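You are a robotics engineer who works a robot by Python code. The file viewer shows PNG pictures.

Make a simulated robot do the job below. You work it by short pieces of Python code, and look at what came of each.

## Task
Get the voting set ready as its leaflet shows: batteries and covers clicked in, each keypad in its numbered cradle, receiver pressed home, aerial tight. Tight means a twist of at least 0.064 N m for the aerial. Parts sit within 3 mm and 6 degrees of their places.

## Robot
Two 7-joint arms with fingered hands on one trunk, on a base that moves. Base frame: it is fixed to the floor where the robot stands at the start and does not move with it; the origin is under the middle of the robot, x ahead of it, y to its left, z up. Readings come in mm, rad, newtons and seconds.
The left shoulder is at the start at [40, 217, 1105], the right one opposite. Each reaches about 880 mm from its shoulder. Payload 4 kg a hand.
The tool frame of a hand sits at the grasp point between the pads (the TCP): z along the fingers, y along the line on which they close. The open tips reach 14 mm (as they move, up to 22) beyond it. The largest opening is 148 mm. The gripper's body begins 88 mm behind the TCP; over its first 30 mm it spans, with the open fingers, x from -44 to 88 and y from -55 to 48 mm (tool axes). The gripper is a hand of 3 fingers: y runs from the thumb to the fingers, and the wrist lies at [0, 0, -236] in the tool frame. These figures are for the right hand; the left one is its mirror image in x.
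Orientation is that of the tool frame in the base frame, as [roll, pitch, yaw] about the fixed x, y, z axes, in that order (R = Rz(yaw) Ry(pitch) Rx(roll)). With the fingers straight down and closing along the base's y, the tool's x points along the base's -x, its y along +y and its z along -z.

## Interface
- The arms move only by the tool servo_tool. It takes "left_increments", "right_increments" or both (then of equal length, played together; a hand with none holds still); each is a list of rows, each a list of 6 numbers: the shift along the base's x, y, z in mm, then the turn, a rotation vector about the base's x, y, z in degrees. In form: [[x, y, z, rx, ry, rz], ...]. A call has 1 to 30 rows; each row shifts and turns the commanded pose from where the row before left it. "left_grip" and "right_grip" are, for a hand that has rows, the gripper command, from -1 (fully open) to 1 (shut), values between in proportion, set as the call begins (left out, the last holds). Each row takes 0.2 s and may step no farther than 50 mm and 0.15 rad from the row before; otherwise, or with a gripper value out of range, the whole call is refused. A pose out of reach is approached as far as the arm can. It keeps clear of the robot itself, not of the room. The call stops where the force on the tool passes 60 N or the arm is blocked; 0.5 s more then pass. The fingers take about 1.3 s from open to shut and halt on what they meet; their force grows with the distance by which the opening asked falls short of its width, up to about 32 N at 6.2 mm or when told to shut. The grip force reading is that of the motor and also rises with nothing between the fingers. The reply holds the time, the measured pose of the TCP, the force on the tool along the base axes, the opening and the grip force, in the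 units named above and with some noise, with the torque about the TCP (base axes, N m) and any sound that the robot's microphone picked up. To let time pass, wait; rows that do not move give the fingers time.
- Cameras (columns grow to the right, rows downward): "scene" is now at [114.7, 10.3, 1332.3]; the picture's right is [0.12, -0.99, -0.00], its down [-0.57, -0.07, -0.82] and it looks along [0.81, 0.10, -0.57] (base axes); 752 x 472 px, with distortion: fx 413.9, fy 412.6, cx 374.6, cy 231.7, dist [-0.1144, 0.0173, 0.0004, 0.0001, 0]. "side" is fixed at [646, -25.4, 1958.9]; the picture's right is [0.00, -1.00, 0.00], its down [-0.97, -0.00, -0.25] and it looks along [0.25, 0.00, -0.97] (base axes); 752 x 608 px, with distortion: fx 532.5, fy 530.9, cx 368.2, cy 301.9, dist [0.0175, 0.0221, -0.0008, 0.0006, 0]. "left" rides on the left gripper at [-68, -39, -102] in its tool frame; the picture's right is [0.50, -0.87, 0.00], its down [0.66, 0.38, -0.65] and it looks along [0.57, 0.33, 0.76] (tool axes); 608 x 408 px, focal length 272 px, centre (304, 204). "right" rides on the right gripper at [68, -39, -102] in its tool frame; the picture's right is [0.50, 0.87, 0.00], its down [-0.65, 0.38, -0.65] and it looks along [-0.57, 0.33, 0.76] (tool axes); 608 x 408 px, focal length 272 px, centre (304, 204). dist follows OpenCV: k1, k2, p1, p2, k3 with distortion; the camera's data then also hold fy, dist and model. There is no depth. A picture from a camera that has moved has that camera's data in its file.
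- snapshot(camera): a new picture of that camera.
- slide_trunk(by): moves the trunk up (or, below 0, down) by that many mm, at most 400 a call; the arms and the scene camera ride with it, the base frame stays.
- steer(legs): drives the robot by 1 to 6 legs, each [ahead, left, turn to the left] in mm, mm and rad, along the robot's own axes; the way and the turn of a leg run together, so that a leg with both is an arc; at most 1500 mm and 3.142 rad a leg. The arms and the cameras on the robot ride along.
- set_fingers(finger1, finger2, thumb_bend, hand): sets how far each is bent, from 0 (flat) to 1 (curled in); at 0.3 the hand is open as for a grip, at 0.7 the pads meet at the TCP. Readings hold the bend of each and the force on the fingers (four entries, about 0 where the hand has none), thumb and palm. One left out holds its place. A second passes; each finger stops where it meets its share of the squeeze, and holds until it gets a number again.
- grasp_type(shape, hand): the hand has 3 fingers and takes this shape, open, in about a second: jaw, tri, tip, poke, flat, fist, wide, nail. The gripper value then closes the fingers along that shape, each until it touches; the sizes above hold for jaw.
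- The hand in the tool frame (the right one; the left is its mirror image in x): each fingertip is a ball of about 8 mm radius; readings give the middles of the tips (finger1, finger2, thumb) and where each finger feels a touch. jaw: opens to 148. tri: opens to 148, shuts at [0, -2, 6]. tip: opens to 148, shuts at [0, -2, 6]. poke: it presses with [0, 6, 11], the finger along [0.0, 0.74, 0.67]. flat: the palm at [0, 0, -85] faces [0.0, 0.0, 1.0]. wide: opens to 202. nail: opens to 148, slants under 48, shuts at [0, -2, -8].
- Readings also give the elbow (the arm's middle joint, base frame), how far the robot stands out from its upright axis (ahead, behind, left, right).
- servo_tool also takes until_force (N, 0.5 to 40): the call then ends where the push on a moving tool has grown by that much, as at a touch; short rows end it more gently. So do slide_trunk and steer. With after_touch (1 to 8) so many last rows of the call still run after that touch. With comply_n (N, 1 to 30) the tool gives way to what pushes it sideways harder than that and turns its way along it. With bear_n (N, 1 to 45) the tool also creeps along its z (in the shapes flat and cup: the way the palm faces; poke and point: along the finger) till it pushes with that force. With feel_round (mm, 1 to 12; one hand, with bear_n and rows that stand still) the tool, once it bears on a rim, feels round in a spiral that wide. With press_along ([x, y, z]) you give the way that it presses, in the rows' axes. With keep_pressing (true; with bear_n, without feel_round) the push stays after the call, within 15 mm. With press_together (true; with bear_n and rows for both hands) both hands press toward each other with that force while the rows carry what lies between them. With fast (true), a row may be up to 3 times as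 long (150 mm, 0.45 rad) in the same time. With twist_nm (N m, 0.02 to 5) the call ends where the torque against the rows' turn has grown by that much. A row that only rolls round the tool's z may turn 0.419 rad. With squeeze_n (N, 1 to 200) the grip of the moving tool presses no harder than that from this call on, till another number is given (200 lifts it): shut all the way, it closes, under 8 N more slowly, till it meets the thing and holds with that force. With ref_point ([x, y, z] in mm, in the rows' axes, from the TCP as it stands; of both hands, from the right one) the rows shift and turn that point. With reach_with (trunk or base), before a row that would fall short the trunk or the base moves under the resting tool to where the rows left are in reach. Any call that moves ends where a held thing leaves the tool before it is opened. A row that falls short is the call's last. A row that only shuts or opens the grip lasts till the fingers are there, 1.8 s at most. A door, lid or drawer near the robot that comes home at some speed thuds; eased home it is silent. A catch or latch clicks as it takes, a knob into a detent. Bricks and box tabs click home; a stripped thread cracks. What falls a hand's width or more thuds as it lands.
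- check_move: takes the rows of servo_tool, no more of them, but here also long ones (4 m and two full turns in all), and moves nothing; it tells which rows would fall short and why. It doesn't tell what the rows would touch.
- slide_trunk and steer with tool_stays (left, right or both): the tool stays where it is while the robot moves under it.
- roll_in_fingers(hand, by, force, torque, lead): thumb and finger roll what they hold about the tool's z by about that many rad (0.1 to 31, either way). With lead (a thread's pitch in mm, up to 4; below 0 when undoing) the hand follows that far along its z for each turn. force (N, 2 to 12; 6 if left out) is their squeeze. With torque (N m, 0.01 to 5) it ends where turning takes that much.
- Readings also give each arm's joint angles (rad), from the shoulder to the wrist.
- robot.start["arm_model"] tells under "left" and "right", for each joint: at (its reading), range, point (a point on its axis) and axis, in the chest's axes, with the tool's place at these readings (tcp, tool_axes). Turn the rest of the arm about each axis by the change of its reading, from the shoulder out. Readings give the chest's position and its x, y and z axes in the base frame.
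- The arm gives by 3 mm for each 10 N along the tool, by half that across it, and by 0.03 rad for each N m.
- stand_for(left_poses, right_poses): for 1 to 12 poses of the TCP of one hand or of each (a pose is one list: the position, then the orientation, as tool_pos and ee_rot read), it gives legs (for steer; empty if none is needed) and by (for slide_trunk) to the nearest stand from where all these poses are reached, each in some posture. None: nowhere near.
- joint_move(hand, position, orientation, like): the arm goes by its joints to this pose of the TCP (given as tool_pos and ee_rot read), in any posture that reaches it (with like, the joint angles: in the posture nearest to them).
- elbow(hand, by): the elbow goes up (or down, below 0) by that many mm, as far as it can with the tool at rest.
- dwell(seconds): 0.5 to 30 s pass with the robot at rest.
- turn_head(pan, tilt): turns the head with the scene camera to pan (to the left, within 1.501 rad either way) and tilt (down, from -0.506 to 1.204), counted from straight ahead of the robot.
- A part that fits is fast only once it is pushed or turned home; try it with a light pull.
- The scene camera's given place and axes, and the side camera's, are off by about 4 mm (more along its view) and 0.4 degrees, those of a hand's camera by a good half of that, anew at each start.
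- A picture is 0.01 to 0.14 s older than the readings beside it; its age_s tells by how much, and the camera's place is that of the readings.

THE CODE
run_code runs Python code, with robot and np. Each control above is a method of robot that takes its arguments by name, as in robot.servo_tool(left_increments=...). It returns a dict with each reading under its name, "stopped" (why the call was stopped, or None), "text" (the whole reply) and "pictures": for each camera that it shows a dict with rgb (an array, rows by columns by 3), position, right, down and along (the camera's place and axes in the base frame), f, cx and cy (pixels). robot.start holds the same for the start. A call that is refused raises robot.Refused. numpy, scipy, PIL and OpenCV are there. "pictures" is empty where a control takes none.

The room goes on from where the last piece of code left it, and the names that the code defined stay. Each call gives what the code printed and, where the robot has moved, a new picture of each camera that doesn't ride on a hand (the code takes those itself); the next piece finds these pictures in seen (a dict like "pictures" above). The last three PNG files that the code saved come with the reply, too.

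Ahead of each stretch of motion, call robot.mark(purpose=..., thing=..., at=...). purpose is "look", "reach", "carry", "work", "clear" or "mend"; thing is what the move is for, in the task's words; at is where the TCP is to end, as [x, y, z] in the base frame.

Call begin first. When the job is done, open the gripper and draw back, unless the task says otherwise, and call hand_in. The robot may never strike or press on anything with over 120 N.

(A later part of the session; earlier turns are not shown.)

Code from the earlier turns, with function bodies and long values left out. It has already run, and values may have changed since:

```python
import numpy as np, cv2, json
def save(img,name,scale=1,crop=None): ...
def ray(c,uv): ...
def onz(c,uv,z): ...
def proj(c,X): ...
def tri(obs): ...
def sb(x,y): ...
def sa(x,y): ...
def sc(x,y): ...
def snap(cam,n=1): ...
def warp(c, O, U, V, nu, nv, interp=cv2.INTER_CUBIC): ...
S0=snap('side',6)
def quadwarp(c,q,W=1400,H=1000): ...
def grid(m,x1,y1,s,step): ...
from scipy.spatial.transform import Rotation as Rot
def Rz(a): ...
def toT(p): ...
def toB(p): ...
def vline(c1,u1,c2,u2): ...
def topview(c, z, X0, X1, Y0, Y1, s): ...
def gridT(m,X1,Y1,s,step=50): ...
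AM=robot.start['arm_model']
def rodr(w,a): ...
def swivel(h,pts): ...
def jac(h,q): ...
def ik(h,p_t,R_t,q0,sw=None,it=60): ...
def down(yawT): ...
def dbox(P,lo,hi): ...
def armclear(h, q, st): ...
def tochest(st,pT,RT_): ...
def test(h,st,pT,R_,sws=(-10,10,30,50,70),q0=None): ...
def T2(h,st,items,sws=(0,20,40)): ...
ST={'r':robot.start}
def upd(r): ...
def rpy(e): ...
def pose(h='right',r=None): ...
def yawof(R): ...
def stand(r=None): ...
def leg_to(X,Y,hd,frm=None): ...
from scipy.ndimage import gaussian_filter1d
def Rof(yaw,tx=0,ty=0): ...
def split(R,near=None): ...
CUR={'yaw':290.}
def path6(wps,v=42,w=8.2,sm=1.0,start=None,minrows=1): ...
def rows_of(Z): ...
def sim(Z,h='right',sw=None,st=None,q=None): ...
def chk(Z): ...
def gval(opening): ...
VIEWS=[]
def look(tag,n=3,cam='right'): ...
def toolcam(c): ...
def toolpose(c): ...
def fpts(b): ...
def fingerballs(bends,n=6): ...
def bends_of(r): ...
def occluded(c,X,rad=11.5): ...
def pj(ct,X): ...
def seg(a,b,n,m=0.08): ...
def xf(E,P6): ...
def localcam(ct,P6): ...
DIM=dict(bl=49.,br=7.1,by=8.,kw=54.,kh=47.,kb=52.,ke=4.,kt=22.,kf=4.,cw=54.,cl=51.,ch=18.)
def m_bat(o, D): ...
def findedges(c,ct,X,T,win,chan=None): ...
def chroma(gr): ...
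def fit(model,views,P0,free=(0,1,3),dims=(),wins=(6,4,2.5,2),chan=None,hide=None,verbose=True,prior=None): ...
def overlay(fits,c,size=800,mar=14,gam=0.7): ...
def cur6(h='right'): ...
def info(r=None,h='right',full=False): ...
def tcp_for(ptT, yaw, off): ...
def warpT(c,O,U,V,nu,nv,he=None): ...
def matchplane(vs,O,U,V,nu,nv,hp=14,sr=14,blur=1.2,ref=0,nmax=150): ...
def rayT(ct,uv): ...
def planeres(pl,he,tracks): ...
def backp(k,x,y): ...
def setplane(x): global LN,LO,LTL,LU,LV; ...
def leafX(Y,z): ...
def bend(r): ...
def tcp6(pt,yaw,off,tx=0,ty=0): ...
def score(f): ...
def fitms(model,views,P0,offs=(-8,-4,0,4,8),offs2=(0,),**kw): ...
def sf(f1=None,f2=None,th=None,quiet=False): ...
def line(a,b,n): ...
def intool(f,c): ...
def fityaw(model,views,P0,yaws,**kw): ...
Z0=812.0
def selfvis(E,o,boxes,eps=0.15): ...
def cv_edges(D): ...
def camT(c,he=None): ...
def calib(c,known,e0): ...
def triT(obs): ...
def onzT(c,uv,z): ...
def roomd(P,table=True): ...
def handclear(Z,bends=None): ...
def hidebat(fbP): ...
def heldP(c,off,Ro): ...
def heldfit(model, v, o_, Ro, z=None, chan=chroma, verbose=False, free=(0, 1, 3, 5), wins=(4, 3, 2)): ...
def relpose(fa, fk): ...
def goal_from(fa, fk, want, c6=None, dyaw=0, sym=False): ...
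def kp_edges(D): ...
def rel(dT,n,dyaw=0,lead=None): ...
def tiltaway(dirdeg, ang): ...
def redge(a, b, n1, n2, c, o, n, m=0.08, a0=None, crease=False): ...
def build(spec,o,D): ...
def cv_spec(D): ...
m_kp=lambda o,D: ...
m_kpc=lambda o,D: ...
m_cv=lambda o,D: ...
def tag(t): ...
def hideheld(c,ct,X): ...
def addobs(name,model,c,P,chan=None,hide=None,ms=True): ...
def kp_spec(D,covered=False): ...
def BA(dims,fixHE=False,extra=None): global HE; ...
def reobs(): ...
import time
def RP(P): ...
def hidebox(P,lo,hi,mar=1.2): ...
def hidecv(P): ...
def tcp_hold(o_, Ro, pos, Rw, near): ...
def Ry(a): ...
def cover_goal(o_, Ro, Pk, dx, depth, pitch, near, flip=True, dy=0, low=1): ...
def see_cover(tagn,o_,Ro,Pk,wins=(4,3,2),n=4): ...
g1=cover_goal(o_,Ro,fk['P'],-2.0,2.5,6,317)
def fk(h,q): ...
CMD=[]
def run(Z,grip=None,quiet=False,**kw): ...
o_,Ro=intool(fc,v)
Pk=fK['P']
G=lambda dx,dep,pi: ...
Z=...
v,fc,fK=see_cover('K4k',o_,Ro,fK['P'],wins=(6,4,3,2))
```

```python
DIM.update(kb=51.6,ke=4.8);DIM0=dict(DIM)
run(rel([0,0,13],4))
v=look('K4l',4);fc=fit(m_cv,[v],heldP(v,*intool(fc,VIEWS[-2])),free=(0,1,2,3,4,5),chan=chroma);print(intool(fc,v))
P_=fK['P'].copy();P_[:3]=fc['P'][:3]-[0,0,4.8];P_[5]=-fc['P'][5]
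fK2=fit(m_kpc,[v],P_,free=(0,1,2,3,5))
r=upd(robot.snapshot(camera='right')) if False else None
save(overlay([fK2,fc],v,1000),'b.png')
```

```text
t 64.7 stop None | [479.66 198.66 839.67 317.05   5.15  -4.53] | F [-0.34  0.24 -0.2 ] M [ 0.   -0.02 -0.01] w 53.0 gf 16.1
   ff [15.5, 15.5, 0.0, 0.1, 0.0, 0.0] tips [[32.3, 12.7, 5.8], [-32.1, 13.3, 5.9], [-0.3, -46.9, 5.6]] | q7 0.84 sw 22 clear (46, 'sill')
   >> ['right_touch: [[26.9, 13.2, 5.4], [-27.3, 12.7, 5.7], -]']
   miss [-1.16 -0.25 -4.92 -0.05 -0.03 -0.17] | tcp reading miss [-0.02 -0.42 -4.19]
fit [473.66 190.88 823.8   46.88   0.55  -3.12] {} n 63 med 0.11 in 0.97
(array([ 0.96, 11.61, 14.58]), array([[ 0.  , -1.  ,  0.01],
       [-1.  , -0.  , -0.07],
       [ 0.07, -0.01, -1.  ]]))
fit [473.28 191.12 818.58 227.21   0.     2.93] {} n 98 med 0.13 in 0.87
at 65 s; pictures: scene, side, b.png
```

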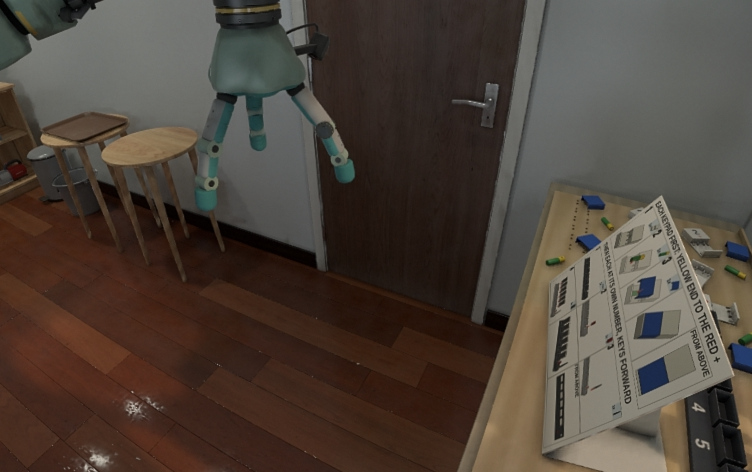

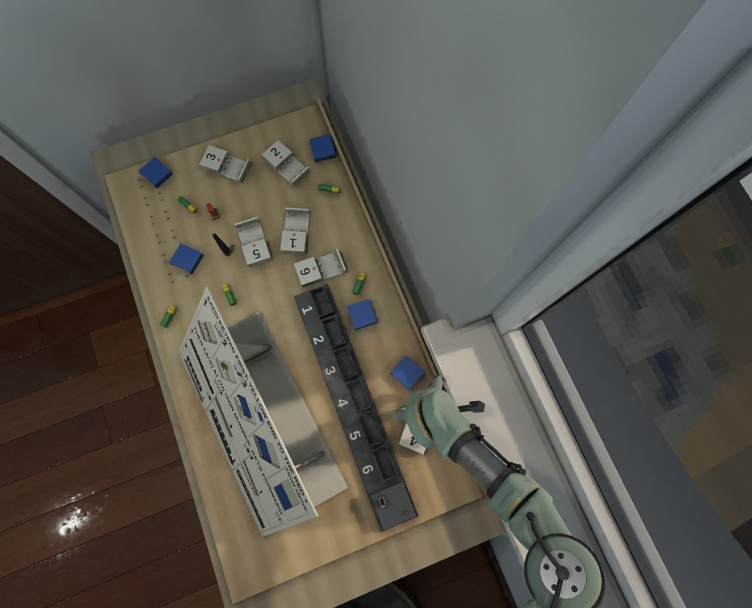

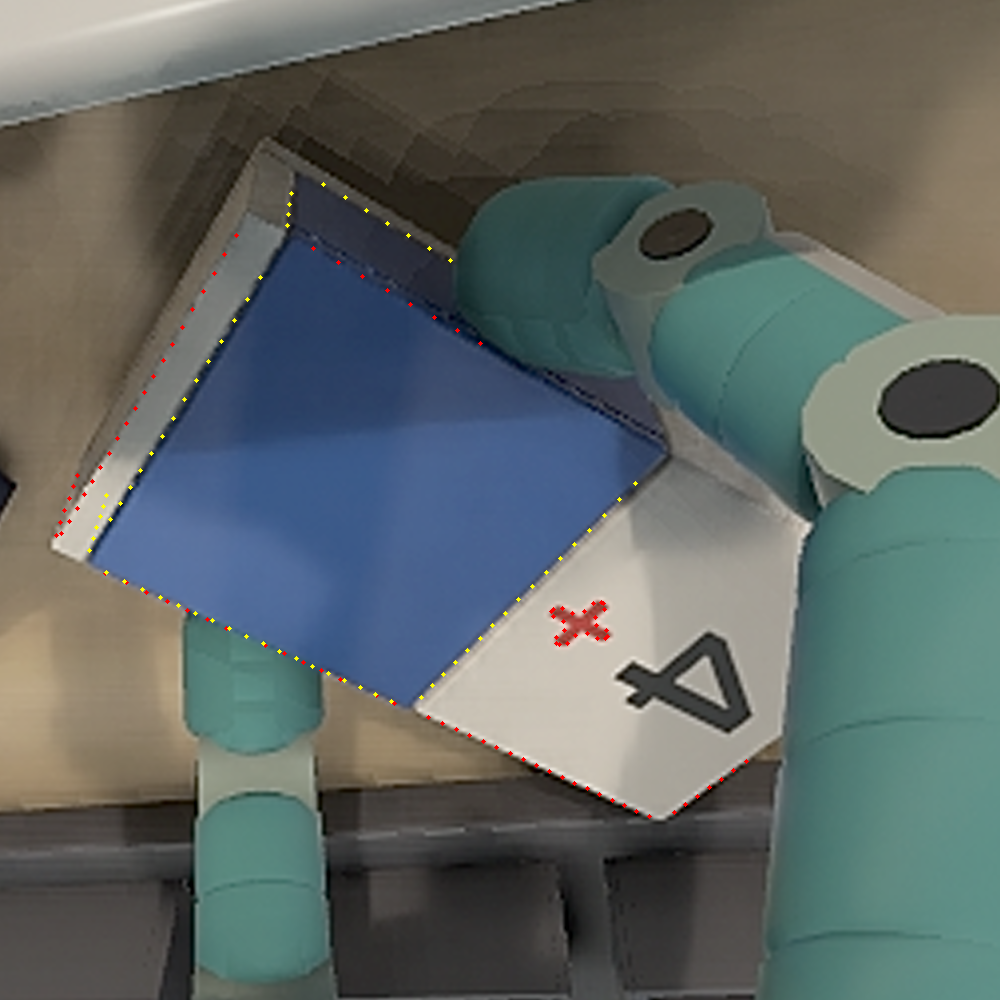

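```python
run(rel([0,0,-6.5],3),until_force=3)
robot.mark(purpose='clear',thing='keypad 4',at=toB([470,190,900]).tolist())
sf(46,46)
v=look('K4m',3)
S3=look('side3',6,'side')
OBJ={'K5':(m_kp,[266,706,Z0,270],None),'K1':(m_kp,[370,692,Z0,245],None),'K6':(m_kp,[408,568,Z0,180],None),'K3':(m_kp,[277,875,Z0,135],None),'K2':(m_kp,[408,828,Z0,112],None),
'B2':(m_bat,[39,590,Z0+7,48],chroma),'B3':(m_bat,[177,586,Z0+7,93],chroma),'B4':(m_bat,[152,828,Z0+7,298],chroma),'B5':(m_bat,[467,745,Z0+7,330],chroma),'B6':(m_bat,[451,503,Z0+7,50],chroma),
'C2':(m_cv,[475,283,Z0,26.6],chroma),'C3':(m_cv,[432,436,Z0,90],chroma),'C4':(m_cv,[110,702,Z0,47],chroma),'C5':(m_cv,[106,936,Z0,20],chroma),'C6':(m_cv,[490,850,Z0,-4],chroma)}
POS={};FS=[]
for n,(mo,P_,ch) in OBJ.items():
    print(n,end=' ');f=fitms(mo,[S0],P_,offs=(-4,0,4),offs2=(-4,0,4),wins=(2.5,2),chan=ch);POS[n]=f['P'].copy();FS.append(f)
FS.append(FS[-1])
save(np.vstack([np.hstack([overlay(f,S0,400,5) for f in FS[i:i+4]]) for i in range(0,16,4)]),'a.png')
```

```text
t 65.6 stop None | [481.78 199.2  832.82 317.04   5.11  -4.56] | F [ 0.45 -0.5   1.3 ] M [-0.05 -0.   -0.02] w 53.0 gf 15.7
   ff [15.7, 15.4, 0.0, 0.1, 0.0, 0.0] tips [[32.3, 12.7, 5.8], [-32.1, 13.3, 5.9], [-0.3, -46.9, 5.6]] | q7 0.84 sw 23 clear (40, 'sill')
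   >> ['right_touch: [[26.7, 13.6, 5.5], [-26.9, 12.6, 6.7], -]']
   miss [ 2.12  0.54 -0.35 -0.02 -0.04 -0.03] | tcp reading miss [3.77 1.05 0.33]
t 66.7 stop None | [482.71 199.14 831.83 317.12   5.12  -4.54] | F [-0.26  0.43  0.4 ] M [-0.01  0.    0.04] w 66.3 gf 0.1
   ff [0.0, 0.0, 0.0, 0.0, 0.1, 0.0] tips [[40.8, 23.5, 5.7], [-40.5, 23.7, 5.6], [-0.3, -46.9, 5.6]] | q7 0.84 sw 23 clear (39, 'sill')
   >> ['right_mean force: [0.34, 0.02, 0.19]']
K5 fit [267.1  705.85 812.   267.91   0.     0.  ] {} n 164 med 0.15 in 0.77
K1 fit [372.73 694.69 812.   244.54   0.     0.  ] {} n 164 med 0.24 in 0.85
K6 fit [406.86 571.04 812.   178.98   0.     0.  ] {} n 164 med 0.14 in 0.87
K3 fit [283.64 881.02 812.   138.03   0.     0.  ] {} n 164 med 0.24 in 0.75
K2 fit [409.83 825.69 812.   115.1    0.     0.  ] {} n 164 med 0.2 in 0.76
B2 fit [ 37.06 589.74 819.    45.59   0.     0.  ] {} n 78 med 0.12 in 0.90
B3 fit [176.83 587.97 819.    94.24   0.     0.  ] {} n 78 med 0.13 in 0.83
B4 fit [154.14 829.54 819.   299.68   0.     0.  ] {} n 78 med 0.09 in 0.96
B5 fit [472.62 749.32 819.   328.22   0.     0.  ] {} n 78 med 0.12 in 0.88
B6 fit [453.39 505.9  819.    48.42   0.     0.  ] {} n 78 med 0.19 in 0.88
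C2 fit [477.39 283.01 812.    26.24   0.     0.  ] {} n 82 med 0.1 in 0.95
C3 fit [433.76 438.8  812.    85.29   0.     0.  ] {} n 82 med 0.48 in 0.57
C4 fit [113.27 703.26 812.    42.19   0.     0.  ] {} n 82 med 0.07 in 0.99
C5 fit [108.76 934.88 812.    25.81   0.     0.  ] {} n 82 med 0.1 in 1.00
C6 fit [494.9  851.91 812.    -6.86   0.     0.  ] {} n 82 med 0.12 in 0.98
at 67 s; pictures: scene, side, a.png
```

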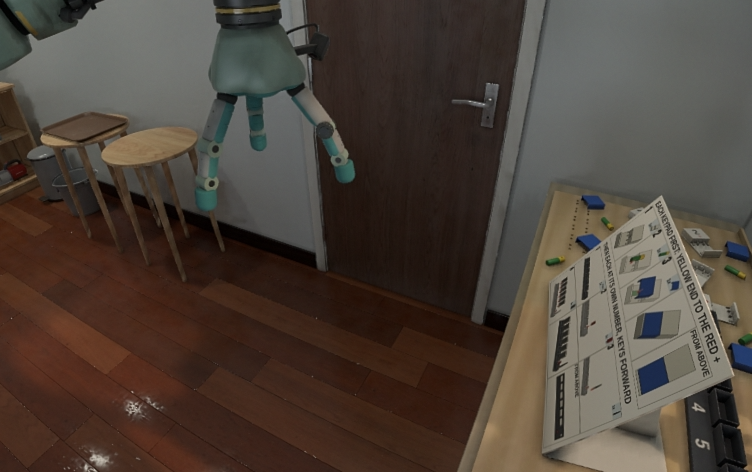

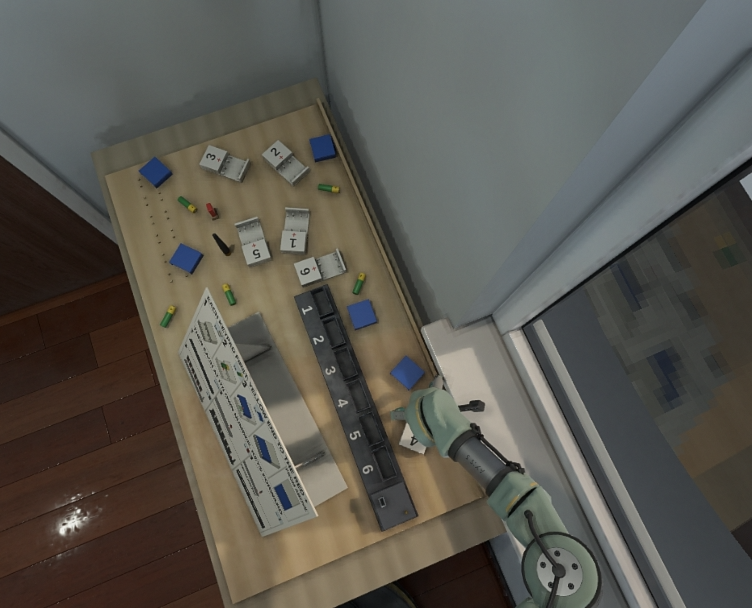

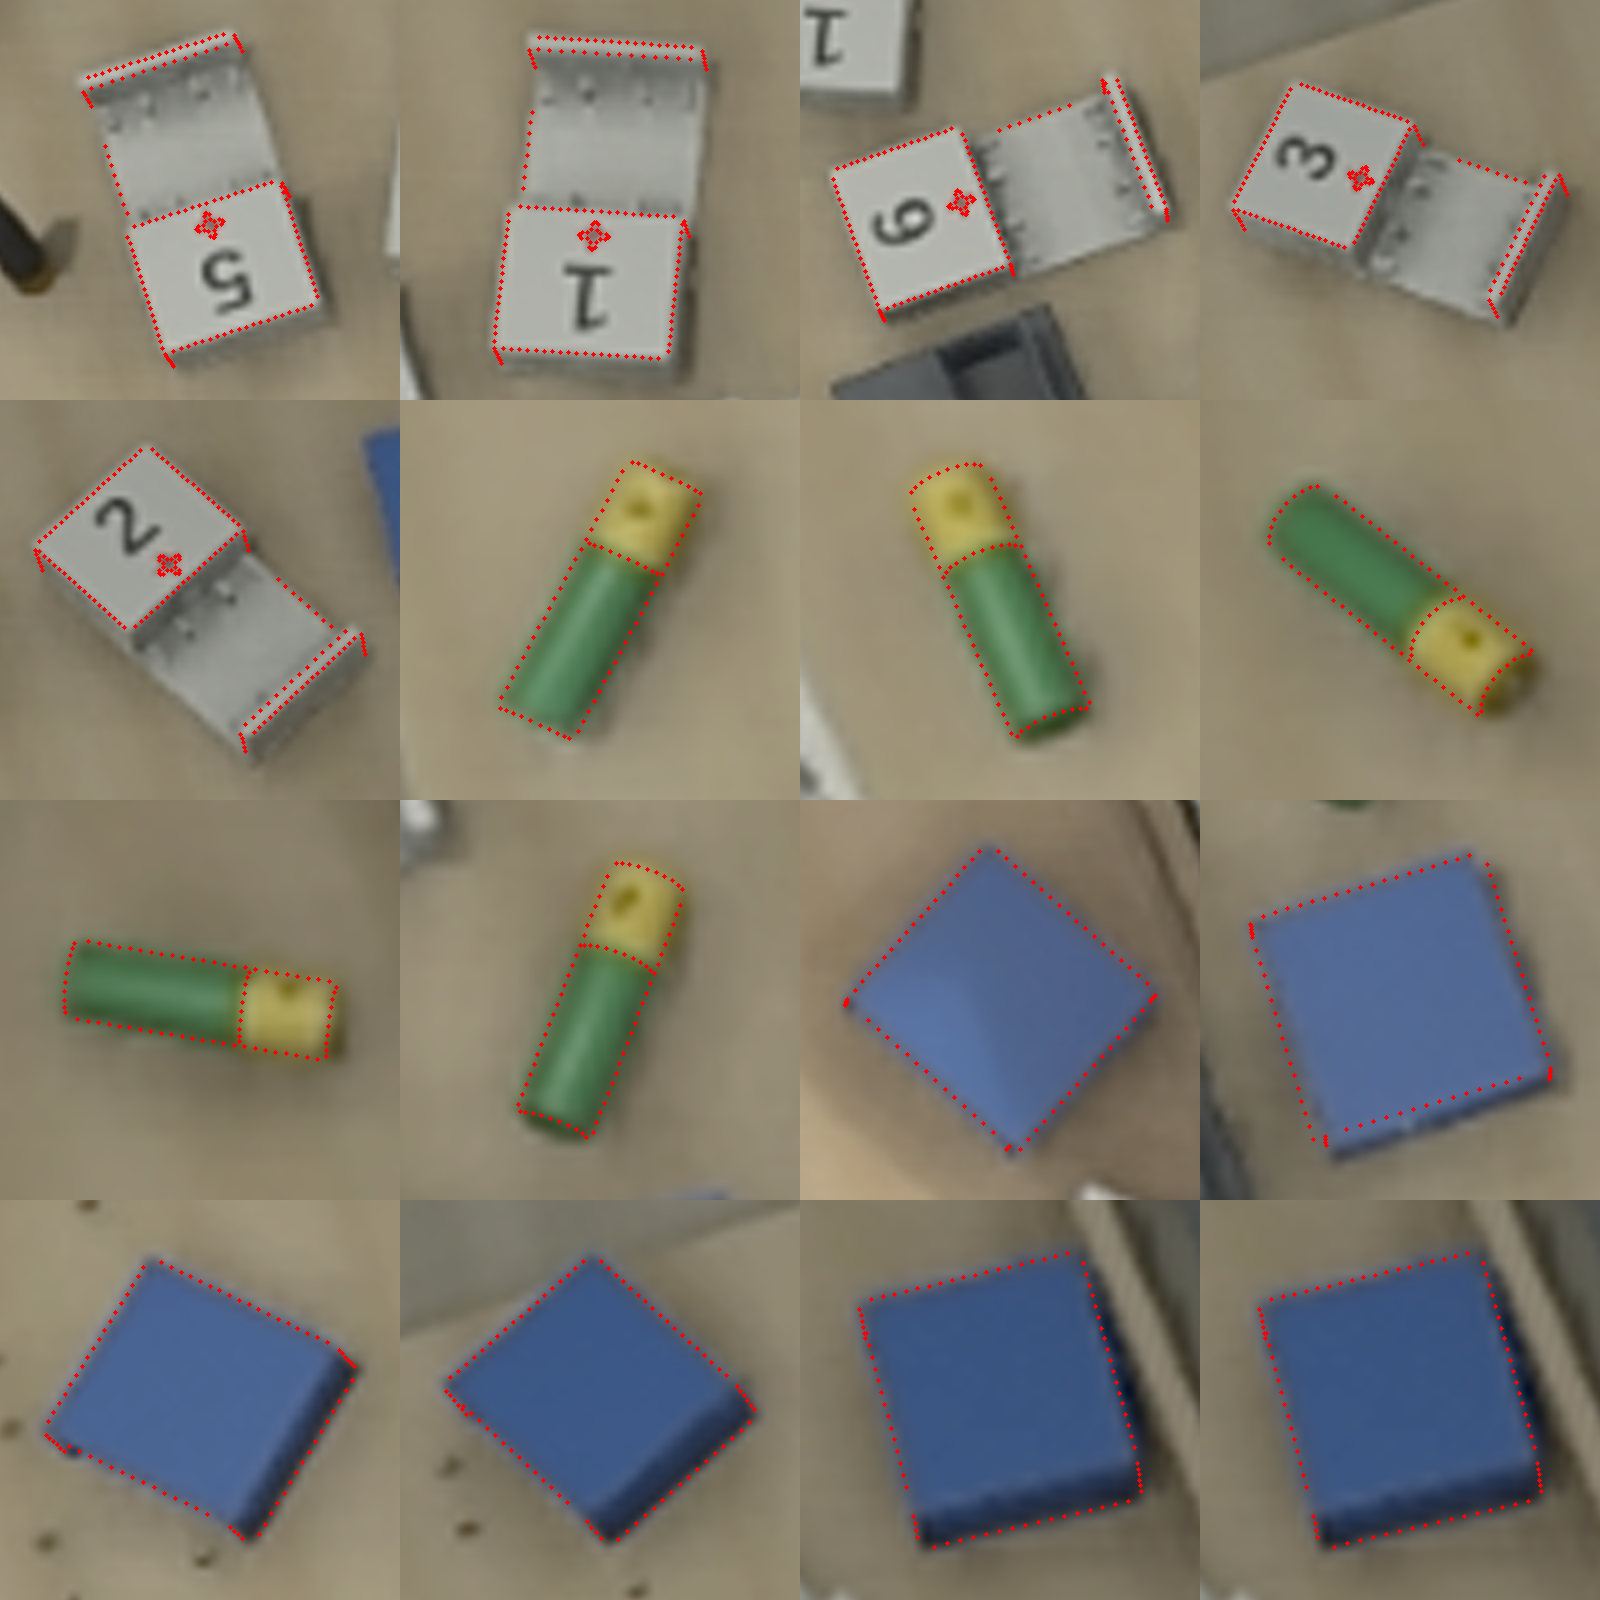

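```python
POS['C3']=fitms(m_cv,[S0],[434,437,Z0,-2],offs=(-2,0,2),offs2=(-2,0,2),wins=(2.5,2),chan=chroma)['P']
POS['K4']=fit(m_kpc,[tag('K4m')],[475,191,Z0,227.2])['P']
save(S0['rgb'],'a.png',16,(195,195,245,265))
for nm,b_,t_ in(('aerial',sa(551,577),sa(497,498)),('receiver',sa(502,432),sa(476,383))):
    B_=onzT(S0,b_,Z0+2);zs=np.arange(830,960.);d=[np.linalg.norm(onzT(S0,t_,z)[:2]-B_[:2]) for z in zs];print(nm,B_,zs[np.argmin(d)],min(d))
OBS={}
def setobs():
    OBS.clear()
    for n,P_ in POS.items():
        if n[0]=='K':OBS[n]=(P_,[-30.6,-26.8,0],[72.7,26.8,22])
        if n[0]=='B':OBS[n]=(P_,[-24.5,-7,-7],[25.5,7,7])
        if n[0]=='C':OBS[n]=(P_,[-25.3,-26.7,0],[25.3,26.7,17.2])
    OBS.update(FIX)
O6=np.zeros(6)
FIX={'lip':(O6,[522,0,800],[531,975,842]),'barplate':(O6,[308,12,812],[387,526,823]),'cradles':(O6,[345,98,812],[380,524,850]),'block':(O6,[310,14,812],[386,86,845]),
'aerial':(np.array([205,676,Z0,0,0,0.]),[-7,-7,0],[7,7,112]),'receiver':(np.array([205,772,Z0,0,0,0.]),[-8,-12,0],[8,12,56]),'strut':(O6,[100,436,812],[226,446,930])}
setobs()
def handballs(bends):
    F=fingerballs(bends);ang=np.arange(6)*np.pi/3
    palm=np.array([[28*np.cos(a),28*np.sin(a),-108] for a in ang]);body=np.array([[0,0,z] for z in(-135,-165,-200,-236.)]);cam=np.array([[71,-41,-108],[55,-32,-125.]])
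    return np.vstack([F,palm,body,cam]),np.r_[[9.5]*len(F),[22]*6,[42,40,46,50],[20,14]]
def clutter(Z,bends,skip=(),held=None,top=2):
    B,rad=handballs(bends);res={}
    if held is not None:B=np.vstack([B,held[0]]);rad=np.r_[rad,held[1]]
    for i,z in enumerate(Z):
        W=B@Rof(*z[3:]).T+z[:3];d=roomd(W,False)
        for n,(P_,lo,hi) in OBS.items():
            if n not in skip:d[n]=dbox((W-P_[:3])@RP(P_),lo,hi)
        for n in d:
            m=(d[n]-rad).min()
            if n not in res or m<res[n][0]:res[n]=(round(float(m),1),i,int((d[n]-rad).argmin()))
    return [(k,)+res[k] for k in sorted(res,key=lambda k:res[k][0])[:top]]
def bb(*r): return [bend(x) for x in r]
for n in('B2','B3','B4','B5','B6'):
    for nm,dy_ in(('thumb@yellow',-90),('thumb@green',90)):
        for ti in(0,12):
            y=POS[n][3]+dy_;g=tcp6(POS[n][:3],y,[0,8,9],*tiltaway(y-90,ti));print(n,nm,ti,round(y%360),clutter([g],bb(30,30,33),(n,)))
for n in('K5','K1','K6','K3','K2'):
    for nm,dy_,th in(('thumb@head',-90,82),('thumb@end',90,38)):
        y=POS[n][3]+dy_;print(n,nm,round(y%360),'bat',clutter([tcp6(POS[n][:3]+[0,0,11.7],y,[0,3,9])],bb(24,24,th),(n,)),'cover',clutter([tcp6(POS[n][:3]+[0,0,4.8],y,[0,12,15],*tiltaway(y-90,-3))],bb(46,46,max(th,46)),(n,)))
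for n in('C2','C3','C4','C5','C6'):
    for dy_ in(-90,90):
        y=POS[n][3]+dy_;print(n,round(y%360),clutter([tcp6(POS[n][:3],y,[0,19,17.5])],bb(46,46,46),(n,)))
```

```text
fit [433.68 437.89 812.    -2.19   0.     0.  ] {} n 82 med 0.06 in 0.98
fit [474.3  189.81 812.   227.42   0.     0.  ] {} n 112 med 0.17 in 0.88
aerial [202.33 682.27 814.  ] 930.0 2.7864992502393857
receiver [203.27 777.29 814.  ] 876.0 3.709039023149977
B2 thumb@yellow 0 316 [('leaflet', 24.7, 0, 5), ('C4', 44.0, 0, 46)]
B2 thumb@yellow 12 316 [('leaflet', 21.0, 0, 5), ('C4', 51.9, 0, 47)]
B2 thumb@green 0 136 [('leaflet', 48.2, 0, 57), ('B3', 85.6, 0, 26)]
B2 thumb@green 12 136 [('leaflet', 52.8, 0, 57), ('B3', 77.9, 0, 23)]
B3 thumb@yellow 0 4 [('leaflet', 18.4, 0, 63), ('aerial', 22.0, 0, 41)]
B3 thumb@yellow 12 4 [('leaflet', -32.7, 0, 63), ('aerial', 29.2, 0, 41)]
B3 thumb@green 0 184 [('leaflet', -2.4, 0, 64), ('K5', 27.2, 0, 28)]
B3 thumb@green 12 184 [('aerial', 19.6, 0, 56), ('K5', 22.0, 0, 27)]
B4 thumb@yellow 0 210 [('receiver', 2.1, 0, 41), ('K3', 45.8, 0, 27)]
B4 thumb@yellow 12 210 [('receiver', 8.3, 0, 44), ('K3', 42.3, 0, 26)]
B4 thumb@green 0 30 [('C5', 25.2, 0, 47), ('receiver', 42.7, 0, 5)]
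B4 thumb@green 12 30 [('receiver', 32.6, 0, 4), ('C5', 33.7, 0, 47)]
B5 thumb@yellow 0 238 [('lip', -7.2, 0, 46), ('K1', 22.8, 0, 10)]
B5 thumb@yellow 12 238 [('lip', 0.1, 0, 49), ('K1', 18.8, 0, 9)]
B5 thumb@green 0 58 [('lip', 5.8, 0, 10), ('K2', 10.5, 0, 47)]
B5 thumb@green 12 58 [('lip', -0.5, 0, 9), ('backwall', 14.7, 0, 63)]
B6 thumb@yellow 0 318 [('C3', 6.0, 0, 13), ('K6', 14.0, 0, 29)]
B6 thumb@yellow 12 318 [('C3', 2.4, 0, 11), ('cradles', 13.2, 0, 25)]
B6 thumb@green 0 138 [('K6', -6.1, 0, 11), ('C3', -4.9, 0, 50)]
B6 thumb@green 12 138 [('K6', -9.5, 0, 11), ('C3', 1.6, 0, 52)]
K5 thumb@head 178 bat [('aerial', -2.4, 0, 64), ('receiver', 21.7, 0, 5)] cover [('aerial', 4.0, 0, 64), ('K1', 27.6, 0, 29)]
K5 thumb@end 358 bat [('aerial', -0.4, 0, 23), ('K1', 26.3, 0, 10)] cover [('aerial', 2.3, 0, 23), ('K1', 17.4, 0, 11)]
K1 thumb@head 155 bat [('K6', 9.3, 0, 53), ('K5', 37.7, 0, 53)] cover [('K6', 1.2, 0, 53), ('K5', 33.3, 0, 11)]
K1 thumb@end 335 bat [('K5', 31.7, 0, 28), ('K2', 36.2, 0, 47)] cover [('K2', 22.3, 0, 47), ('K5', 22.8, 0, 29)]
K6 thumb@head 89 bat [('barplate', 27.9, 0, 34), ('B6', 30.1, 0, 29)] cover [('barplate', 20.8, 0, 35), ('B6', 25.2, 0, 31)]
K6 thumb@end 269 bat [('cradles', 2.4, 0, 9), ('barplate', 11.8, 0, 13)] cover [('barplate', 1.2, 0, 17), ('cradles', 2.8, 0, 10)]
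K3 thumb@head 48 bat [('K2', 30.0, 0, 10), ('receiver', 65.5, 0, 23)] cover [('K2', 31.4, 0, 13), ('receiver', 60.2, 0, 23)]
K3 thumb@end 228 bat [('K2', 35.0, 0, 47), ('receiver', 72.8, 0, 5)] cover [('K2', 28.7, 0, 47), ('receiver', 65.0, 0, 5)]
K2 thumb@head 25 bat [('C6', 13.4, 0, 11), ('K3', 44.7, 0, 53)] cover [('C6', 4.8, 0, 15), ('K3', 45.0, 0, 50)]
K2 thumb@end 205 bat [('B5', 20.9, 0, 47), ('C6', 28.6, 0, 29)] cover [('B5', 7.6, 0, 50), ('C6', 16.9, 0, 32)]
C2 296 [('sill', -9.5, 0, 41), ('lip', -4.8, 0, 53)]
C2 116 [('lip', 7.2, 0, 29), ('sill', 13.2, 0, 23)]
C3 268 [('B6', 1.2, 0, 34), ('lip', 5.8, 0, 47)]
C3 88 [('cradles', -9.5, 0, 46), ('barplate', -9.0, 0, 53)]
C4 312 [('aerial', -4.3, 0, 64), ('receiver', 18.1, 0, 41)]
C4 132 [('aerial', 34.4, 0, 23), ('B2', 35.4, 0, 47)]
C5 296 [('B4', 36.3, 0, 11), ('K3', 56.6, 0, 47)]
C5 116 [('B4', 36.5, 0, 29), ('farwall', 66.3, 0, 5)]
C6 263 [('backwall', -6.6, 0, 41), ('lip', 16.8, 0, 35)]
C6 83 [('K2', -7.4, 0, 50), ('lip', 4.1, 0, 11)]
at 67 s; pictures: a.png
```

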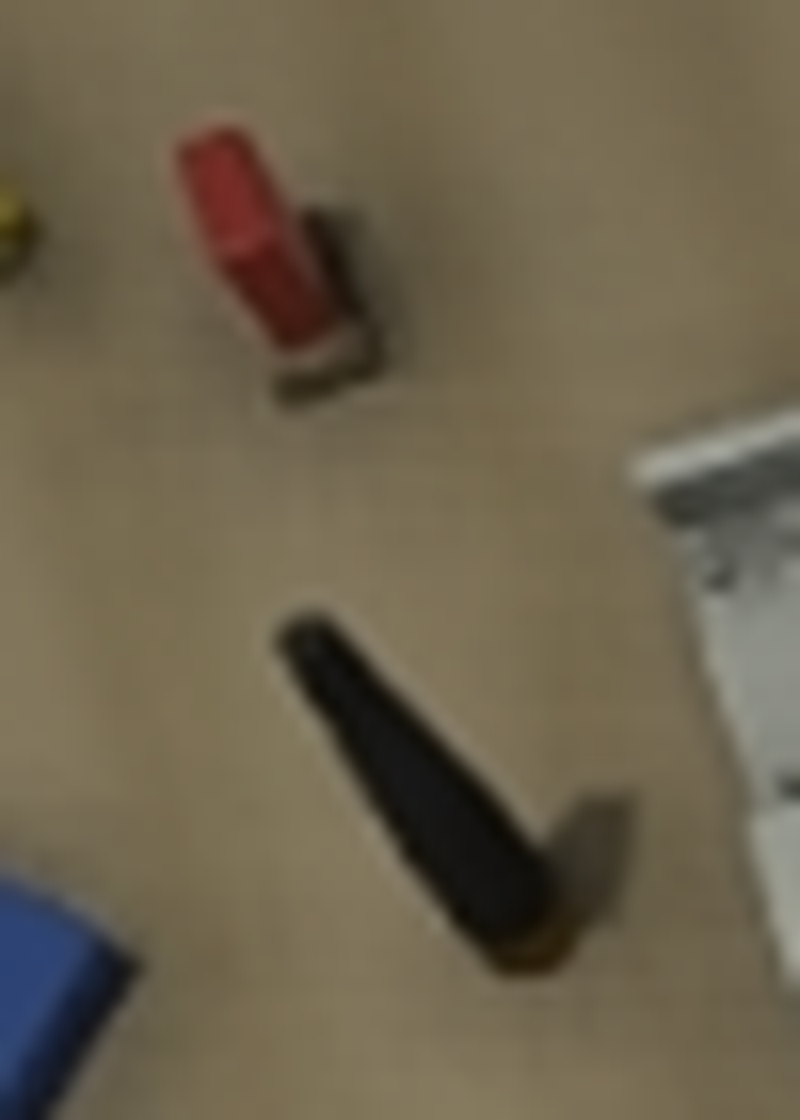

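```python
FIX['aerial']=(np.array([202.3,682.3,Z0,0,0,0.]),[-6,-6,0],[6,6,119]);FIX['receiver']=(np.array([203.3,777.3,Z0,0,0,0.]),[-5,-10,0],[5,10,65]);setobs()
QR=np.array([1.66,1.0,-2.0,1.4,-2.0,1.4,0.])
def reach(st,g,sws=(10,25)):
    pc,Rc=tochest(st,g[:3],Rof(*g[3:]));w=pc-Rc[:,2]*236;dist=np.linalg.norm(w-np.array(AM['right']['point'][1]));out=[]
    for s_ in sws:
        q=QR.copy();R0_=down(0);q,e=ik('right',pc,Rz(0)@down(200),q,np.radians(s_),40)
        dy=(split(Rc)[0]-200);best=None
        for k in(-1,0,1):
            qq=q.copy();qq[6]-=np.radians(dy+360*k)
            if abs(qq[6])>3.3:continue
            q1,e=ik('right',pc,Rc,qq,np.radians(s_),30)
            if best is None or e<best[1]:best=(q1,e,dy+360*k+200+st[2])
        c=armclear('right',best[0],st);out.append(f"sw{s_} {'ok' if best[1]<1 else 'X'} clr {c[0]} {c[1][:4]} q7 {best[0][6]:.1f} q2 {best[0][1]:.1f} q5 {best[0][4]:.1f} yaw {best[2]:.0f}")
    return round(dist),out
def gp(n,y,ti=0): return tcp6(POS[n][:3]+[0,0,7 if n[0]!='B' else 0],y,[0,10,10],*tiltaway(y-90,ti))
L1=[('B2',136),('K5',358),('C5',296),('B3',4),('K3',48),('C4',132),('B4',30),('K1',335)]
for st in[(-375,660,45,1220),(-345,660,55,1220)]:
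    print(st)
    for n,y in L1:print('  ',n,*reach(st,gp(n,y)))
st=(-315,660,85,1220);print(st)
for n,y in [('B5',58),('K2',205),('C6',83),('K2',25),('B6',318),('K6',89),('C3',268),('K6',269)]:print('  ',n,*reach(st,gp(n,y)))
```

```text
(-375, 660, 45, 1220)
   B2 277 ['sw10 ok clr 47 leaf q7 -2.6 q2 1.3 q5 -2.7 yaw 496', 'sw25 ok clr 47 leaf q7 -2.3 q2 1.4 q5 -2.6 yaw 496']
   K5 519 ['sw10 ok clr -1 leaf q7 -0.7 q2 1.0 q5 -2.1 yaw 358', 'sw25 ok clr 34 leaf q7 -0.6 q2 1.0 q5 -1.9 yaw 358']
   C5 533 ['sw10 ok clr 71 farw q7 0.9 q2 0.5 q5 -2.1 yaw 296', 'sw25 ok clr 71 farw q7 1.0 q2 0.4 q5 -1.8 yaw 296']
   B3 406 ['sw10 ok clr -17 leaf q7 -0.7 q2 1.4 q5 -2.3 yaw 364', 'sw25 ok clr -12 leaf q7 -0.5 q2 1.3 q5 -2.1 yaw 364']
   K3 608 ['sw10 ok clr 71 farw q7 -1.7 q2 0.5 q5 -2.0 yaw 408', 'sw25 ok clr 71 farw q7 -1.6 q2 0.5 q5 -1.7 yaw 408']
   C4 374 ['sw10 ok clr 15 leaf q7 -2.5 q2 1.1 q5 -2.4 yaw 492', 'sw25 ok clr 38 leaf q7 -2.3 q2 1.0 q5 -2.2 yaw 492']
   B4 483 ['sw10 ok clr 36 leaf q7 -0.8 q2 0.7 q5 -2.2 yaw 390', 'sw25 ok clr 77 tabl q7 -0.7 q2 0.7 q5 -1.9 yaw 390']
   K1 615 ['sw10 ok clr 10 leaf q7 -0.8 q2 0.8 q5 -2.0 yaw 335', 'sw25 ok clr 31 leaf q7 -0.8 q2 0.8 q5 -1.7 yaw 335']
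(-345, 660, 55, 1220)
   B2 235 ['sw10 X clr 17 leaf q7 -2.7 q2 1.2 q5 -2.9 yaw 496', 'sw25 X clr 44 leaf q7 -2.4 q2 1.8 q5 -2.8 yaw 496']
   K5 465 ['sw10 ok clr 6 leaf q7 -0.5 q2 1.3 q5 -2.2 yaw 358', 'sw25 ok clr 44 leaf q7 -0.4 q2 1.3 q5 -2.0 yaw 358']
   C5 480 ['sw10 ok clr 71 farw q7 1.1 q2 0.7 q5 -2.2 yaw 296', 'sw25 ok clr 71 farw q7 1.2 q2 0.6 q5 -2.0 yaw 296']
   B3 358 ['sw10 X clr -3 leaf q7 -0.6 q2 1.8 q5 -2.4 yaw 364', 'sw25 ok clr -17 leaf q7 -0.4 q2 1.6 q5 -2.3 yaw 364']
   K3 551 ['sw10 ok clr 70 leaf q7 -1.4 q2 0.8 q5 -2.1 yaw 408', 'sw25 ok clr 71 farw q7 -1.3 q2 0.8 q5 -1.8 yaw 408']
   C4 322 ['sw10 ok clr -8 leaf q7 -2.4 q2 1.3 q5 -2.5 yaw 492', 'sw25 ok clr 25 leaf q7 -2.1 q2 1.3 q5 -2.4 yaw 492']
   B4 428 ['sw10 ok clr 39 leaf q7 -0.6 q2 1.0 q5 -2.3 yaw 390', 'sw25 ok clr 77 tabl q7 -0.4 q2 0.9 q5 -2.1 yaw 390']
   K1 561 ['sw10 ok clr 19 leaf q7 -0.6 q2 1.2 q5 -2.1 yaw 335', 'sw25 ok clr 51 leaf q7 -0.5 q2 1.2 q5 -1.8 yaw 335']
(-315, 660, 85, 1220)
   B5 586 ['sw10 ok clr 55 leaf q7 -2.2 q2 1.9 q5 -2.0 yaw 418', 'sw25 ok clr 60 back q7 -2.2 q2 1.8 q5 -1.7 yaw 418']
   K2 551 ['sw10 ok clr 64 leaf q7 1.8 q2 1.8 q5 -2.1 yaw 205', 'sw25 ok clr 77 tabl q7 1.8 q2 1.7 q5 -1.8 yaw 205']
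   C6 626 ['sw10 ok clr 39 back q7 -2.8 q2 1.4 q5 -1.9 yaw 443', 'sw25 ok clr 39 back q7 -2.7 q2 1.4 q5 -1.7 yaw 443']
   K2 548 ['sw10 X clr 71 leaf q7 -1.3 q2 1.8 q5 -2.1 yaw 385', 'sw25 ok clr 77 tabl q7 -1.3 q2 1.7 q5 -1.8 yaw 385']
   B6 602 ['sw10 ok clr 12 leaf q7 -1.0 q2 2.2 q5 -2.0 yaw 318', 'sw25 ok clr 12 back q7 -1.0 q2 2.1 q5 -1.7 yaw 318']
   K6 529 ['sw10 ok clr 8 leaf q7 -2.9 q2 2.3 q5 -2.1 yaw 449', 'sw25 ok clr 43 leaf q7 -2.8 q2 2.2 q5 -1.8 yaw 449']
   C3 612 ['sw10 ok clr 3 leaf q7 -0.3 q2 2.3 q5 -2.0 yaw 268', 'sw25 ok clr 25 leaf q7 -0.3 q2 2.2 q5 -1.7 yaw 268']
   K6 548 ['sw10 ok clr 10 leaf q7 0.2 q2 2.3 q5 -2.1 yaw 269', 'sw25 ok clr 47 leaf q7 0.3 q2 2.2 q5 -1.8 yaw 269']
at 67 s; pictures: none, as the robot has not moved
```

```python
L1=[('B3',184,14),('K3',228,14),('C5',296,0),('K3',228,0),('B4',390,12),('K5',358,12),('C4',492,0),('B2',316,0)]
t0=time.time()
for st in[(-385,700,50,1265),(-400,700,60,1265),(-385,730,45,1265)]:
    print(st,(Rz(np.radians(st[2]))@[40,-217,0])[:2]+st[:2])
    for n,y,ti in L1:print('  ',n,*reach(st,gp(n,y,ti)))
print(time.time()-t0)
```

```text
(-385, 700, 50, 1265) [-193.06  591.16]
   B3 423 ['sw10 ok clr 3 leaf q7 2.4 q2 1.3 q5 -2.6 yaw 184', 'sw25 ok clr 9 leaf q7 2.6 q2 1.4 q5 -2.4 yaw 184']
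   K3 583 ['sw10 ok clr 76 tabl q7 1.7 q2 0.7 q5 -2.3 yaw 228', 'sw25 ok clr 76 tabl q7 1.8 q2 0.7 q5 -2.1 yaw 228']
   C5 508 ['sw10 ok clr 71 farw q7 1.0 q2 0.7 q5 -2.2 yaw 296', 'sw25 ok clr 71 farw q7 1.1 q2 0.6 q5 -2.0 yaw 296']
   K3 596 ['sw10 ok clr 77 tabl q7 1.5 q2 0.7 q5 -2.0 yaw 228', 'sw25 ok clr 77 tabl q7 1.5 q2 0.7 q5 -1.7 yaw 228']
   B4 467 ['sw10 ok clr 37 leaf q7 -0.9 q2 1.1 q5 -2.1 yaw 390', 'sw25 ok clr 76 tabl q7 -0.7 q2 1.0 q5 -1.9 yaw 390']
   K5 508 ['sw10 ok clr -6 leaf q7 -0.8 q2 1.3 q5 -2.0 yaw 358', 'sw25 ok clr 22 leaf q7 -0.7 q2 1.3 q5 -1.8 yaw 358']
   C4 376 ['sw10 ok clr 33 leaf q7 -2.6 q2 1.3 q5 -2.5 yaw 492', 'sw25 ok clr 47 leaf q7 -2.4 q2 1.3 q5 -2.4 yaw 492']
   B2 311 ['sw10 ok clr 36 leaf q7 0.3 q2 1.2 q5 -2.7 yaw 316', 'sw25 ok clr 36 leaf q7 0.6 q2 1.4 q5 -2.7 yaw 316']
(-400, 700, 60, 1265) [-192.07  626.14]
   B3 420 ['sw10 X clr 22 leaf q7 2.3 q2 1.9 q5 -2.6 yaw 184', 'sw25 X clr 27 leaf q7 2.5 q2 1.7 q5 -2.4 yaw 184']
   K3 564 ['sw10 ok clr 76 tabl q7 1.7 q2 1.0 q5 -2.4 yaw 228', 'sw25 ok clr 76 tabl q7 1.8 q2 0.9 q5 -2.1 yaw 228']
   C5 484 ['sw10 ok clr 71 farw q7 1.0 q2 0.9 q5 -2.2 yaw 296', 'sw25 ok clr 71 farw q7 1.1 q2 0.9 q5 -2.0 yaw 296']
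   K3 580 ['sw10 ok clr 77 tabl q7 1.5 q2 1.0 q5 -2.1 yaw 228', 'sw25 ok clr 77 tabl q7 1.6 q2 1.0 q5 -1.8 yaw 228']
   B4 453 ['sw10 ok clr 38 leaf q7 -0.9 q2 1.3 q5 -2.1 yaw 390', 'sw25 ok clr 76 tabl q7 -0.8 q2 1.3 q5 -1.9 yaw 390']
   K5 503 ['sw10 ok clr -4 leaf q7 -0.8 q2 1.3 q5 -2.0 yaw 358', 'sw25 ok clr 23 leaf q7 -0.8 q2 1.5 q5 -1.8 yaw 358']
   C4 367 ['sw10 ok clr 42 leaf q7 -2.7 q2 1.3 q5 -2.5 yaw 492', 'sw25 ok clr 51 leaf q7 -2.4 q2 1.5 q5 -2.4 yaw 492']
   B2 312 ['sw10 X clr 38 leaf q7 0.2 q2 2.2 q5 -2.7 yaw 316', 'sw25 X clr 47 leaf q7 0.4 q2 2.0 q5 -2.7 yaw 316']
(-385, 730, 45, 1265) [-203.27  604.84]
   B3 431 ['sw10 ok clr 8 leaf q7 2.3 q2 1.3 q5 -2.6 yaw 184', 'sw25 ok clr 12 leaf q7 2.5 q2 1.4 q5 -2.4 yaw 184']
   K3 584 ['sw10 ok clr 76 tabl q7 1.6 q2 0.6 q5 -2.3 yaw 228', 'sw25 ok clr 76 tabl q7 1.7 q2 0.6 q5 -2.1 yaw 228']
   C5 505 ['sw10 ok clr 71 farw q7 0.9 q2 0.6 q5 -2.2 yaw 296', 'sw25 ok clr 71 farw q7 1.0 q2 0.6 q5 -2.0 yaw 296']
   K3 598 ['sw10 ok clr 77 tabl q7 1.4 q2 0.7 q5 -2.0 yaw 228', 'sw25 ok clr 77 tabl q7 1.5 q2 0.7 q5 -1.7 yaw 228']
   B4 470 ['sw10 ok clr 41 leaf q7 -0.9 q2 1.0 q5 -2.1 yaw 390', 'sw25 ok clr 76 tabl q7 -0.8 q2 1.0 q5 -1.9 yaw 390']
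   K5 516 ['sw10 ok clr -4 leaf q7 -0.8 q2 1.2 q5 -2.0 yaw 358', 'sw25 ok clr 22 leaf q7 -0.8 q2 1.2 q5 -1.8 yaw 358']
   C4 380 ['sw10 ok clr 41 leaf q7 -2.6 q2 1.3 q5 -2.5 yaw 492', 'sw25 ok clr 52 leaf q7 -2.4 q2 1.2 q5 -2.4 yaw 492']
   B2 319 ['sw10 ok clr 36 leaf q7 0.2 q2 1.2 q5 -2.7 yaw 316', 'sw25 ok clr 36 leaf q7 0.5 q2 1.4 q5 -2.6 yaw 316']
3.319606065750122
at 67 s; pictures: none, as the robot has not moved
```

```python
st=stand();print(st)
def chest2T(pc,st): return Rz(np.radians(st[2]))@(np.array(pc,float)+[5,0,0])+[st[0],st[1],st[3]]
c6=cur6();pR=chest2T([380,-380,-95],st)
ZR=path6([np.r_[c6[0]-4,c6[1]-4,885,c6[3:]],[440,120,1010,285],[*pR,247]],minrows=26);sim(ZR);print(clutter(ZR[2:],bends_of(ST['r']),('K4',)))
pl,Rl=pose('left');yl=split(Rl)[0]
ZL=path6([[*chest2T([330,330,-380],st),yl],[*chest2T([10,320,-815],st),yl]],start=np.r_[pl,split(Rl)],minrows=len(ZR)-1,v=44);print(len(ZR),len(ZL))
ql=sim(ZL,'left');print(fk('left',ql)[2][3])
r=robot.check_move(right_increments=rows_of(ZR),left_increments=rows_of(ZL));print(r['text'])
F1=(-385,720,47,1265);print(armclear('left',ql,F1))
```

```text
(np.float64(40.50480271411111), np.float64(-395.10102447944575), np.float64(109.66867795354615), np.float64(1218.3))
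  sim sw=None: rows 26 maxerr 0.0 minclear 36 sill @row 0; end q [ 1.97  1.23 -1.59  1.99 -2.15  2.33  2.26] sw -9 q7 range 0.83..2.26
[('lip', -3.6, 0, 51), ('sill', 3.1, 0, 47)]
27 27
  sim sw=None: rows 26 maxerr 91.5 minclear 312 table @row 15; end q [-0.45  0.39 -0.44  1.04 -2.86  0.56 -1.39] sw 45 q7 range -1.48..-0.34
[ -89.33  344.86 -319.28]
left hand would fall short: row 17, 18, 19, 20, 21, 22, 23, 24, 25 (row 17: joint 5 at its end (1 is at the shoulder); short by 17.0 mm and 0.0 rad; another posture of the arm reaches the last pose; with reach_with the robot looks for a place from which the rows are in reach)
left fingertips at the last pose, as now bent (base frame): [[-182.0, 382.0, 400.0], [-289.0, 289.0, 400.0], [-155.0, 243.0, 400.0]]
right fingertips at the last pose, as now bent (base frame): [[491.0, 46.0, 1119.0], [573.0, 44.0, 1119.0], [531.0, -25.0, 1119.0]]
(60, 'farwall', array([-694.73,  893.52,  945.72]))
at 67 s; pictures: scene, side
```

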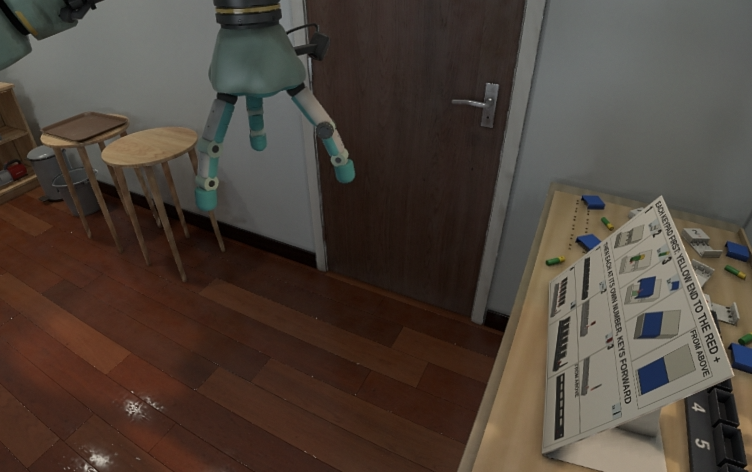

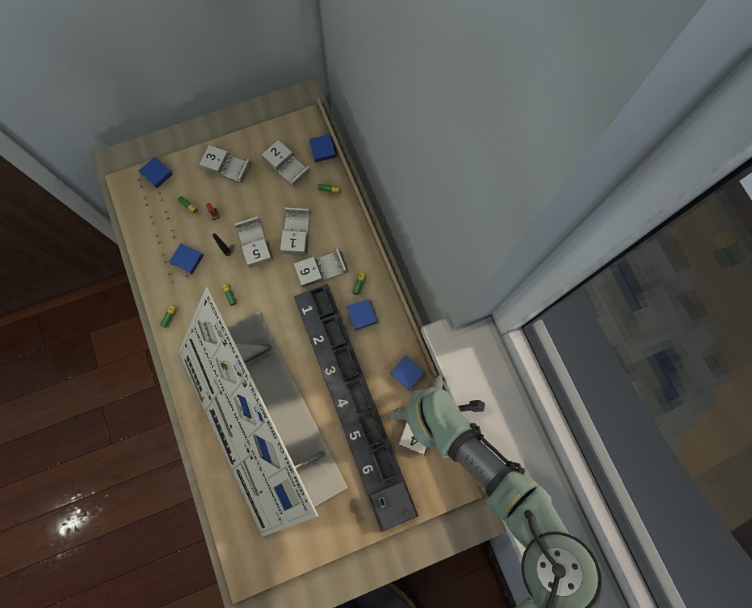

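```python
q0=np.array(ST['r']['left_joint angles']);q1=np.array([0.0,0.2,-0.9,0.6,-1.87,0.9,-1.0])
n=len(ZR)-1;u=np.linspace(0,1,n+1);u=np.clip(u,0,1);ue=gaussian_filter1d(np.interp(np.arange(-3,n+4),[1.2,n-1.2],[0,1]),0.8,mode='nearest')[3:-3];ue[0]=0;ue[-1]=1
Rc=np.array(ST['r']['chest axes']).T
PL=[fk('left',q0+(q1-q0)*a) for a in ue]
rowsL=[np.r_[Rc@(b[0]-a[0]),Rc@np.degrees(Rot.from_matrix(b[1]@a[1].T).as_rotvec())].round(3).tolist() for a,b in zip(PL[:-1],PL[1:])]
print(max(np.linalg.norm(x[:3]) for x in rowsL),max(np.linalg.norm(x[3:]) for x in rowsL));print([p[0].round() for p in PL[::5]],PL[-1][0],PL[-1][2][3],armclear('left',q1,F1))
try:
    r=robot.check_move(right_increments=rows_of(ZR),left_increments=rowsL);print(r['text'])
except Exception as e:print(e)
```

```text
60.08326822835122 5.030765051162696
[array([498., 176.,  30.]), array([553., 133., -95.]), array([ 565.,   85., -289.]), array([ 496.,   56., -495.]), array([ 327.,   54., -684.]), array([  79.,   74., -796.])] [  64.87   75.95 -799.4 ] [  55.33  266.41 -361.69] (39, 'farwall', array([-538.7 ,  945.81,  903.31]))
left hand would fall short: row 22, 23, 24, 25, 26 (row 22: the arm would meet the robot's body; short by 42.0 mm and 0.052 rad; no clear posture reaches the last pose from here; it does with the base -200.0 mm ahead and 0.0 to the left and the trunk moved by -150.0; with reach_with the robot looks for a place from which the rows are in reach)
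left fingertips at the last pose, as now bent (base frame): [[-65.0, 193.0, 368.0], [-24.0, 94.0, 462.0], [72.0, 182.0, 404.0]]
right fingertips at the last pose, as now bent (base frame): [[491.0, 46.0, 1119.0], [573.0, 44.0, 1119.0], [531.0, -25.0, 1119.0]]
at 67 s; pictures: scene, side
```

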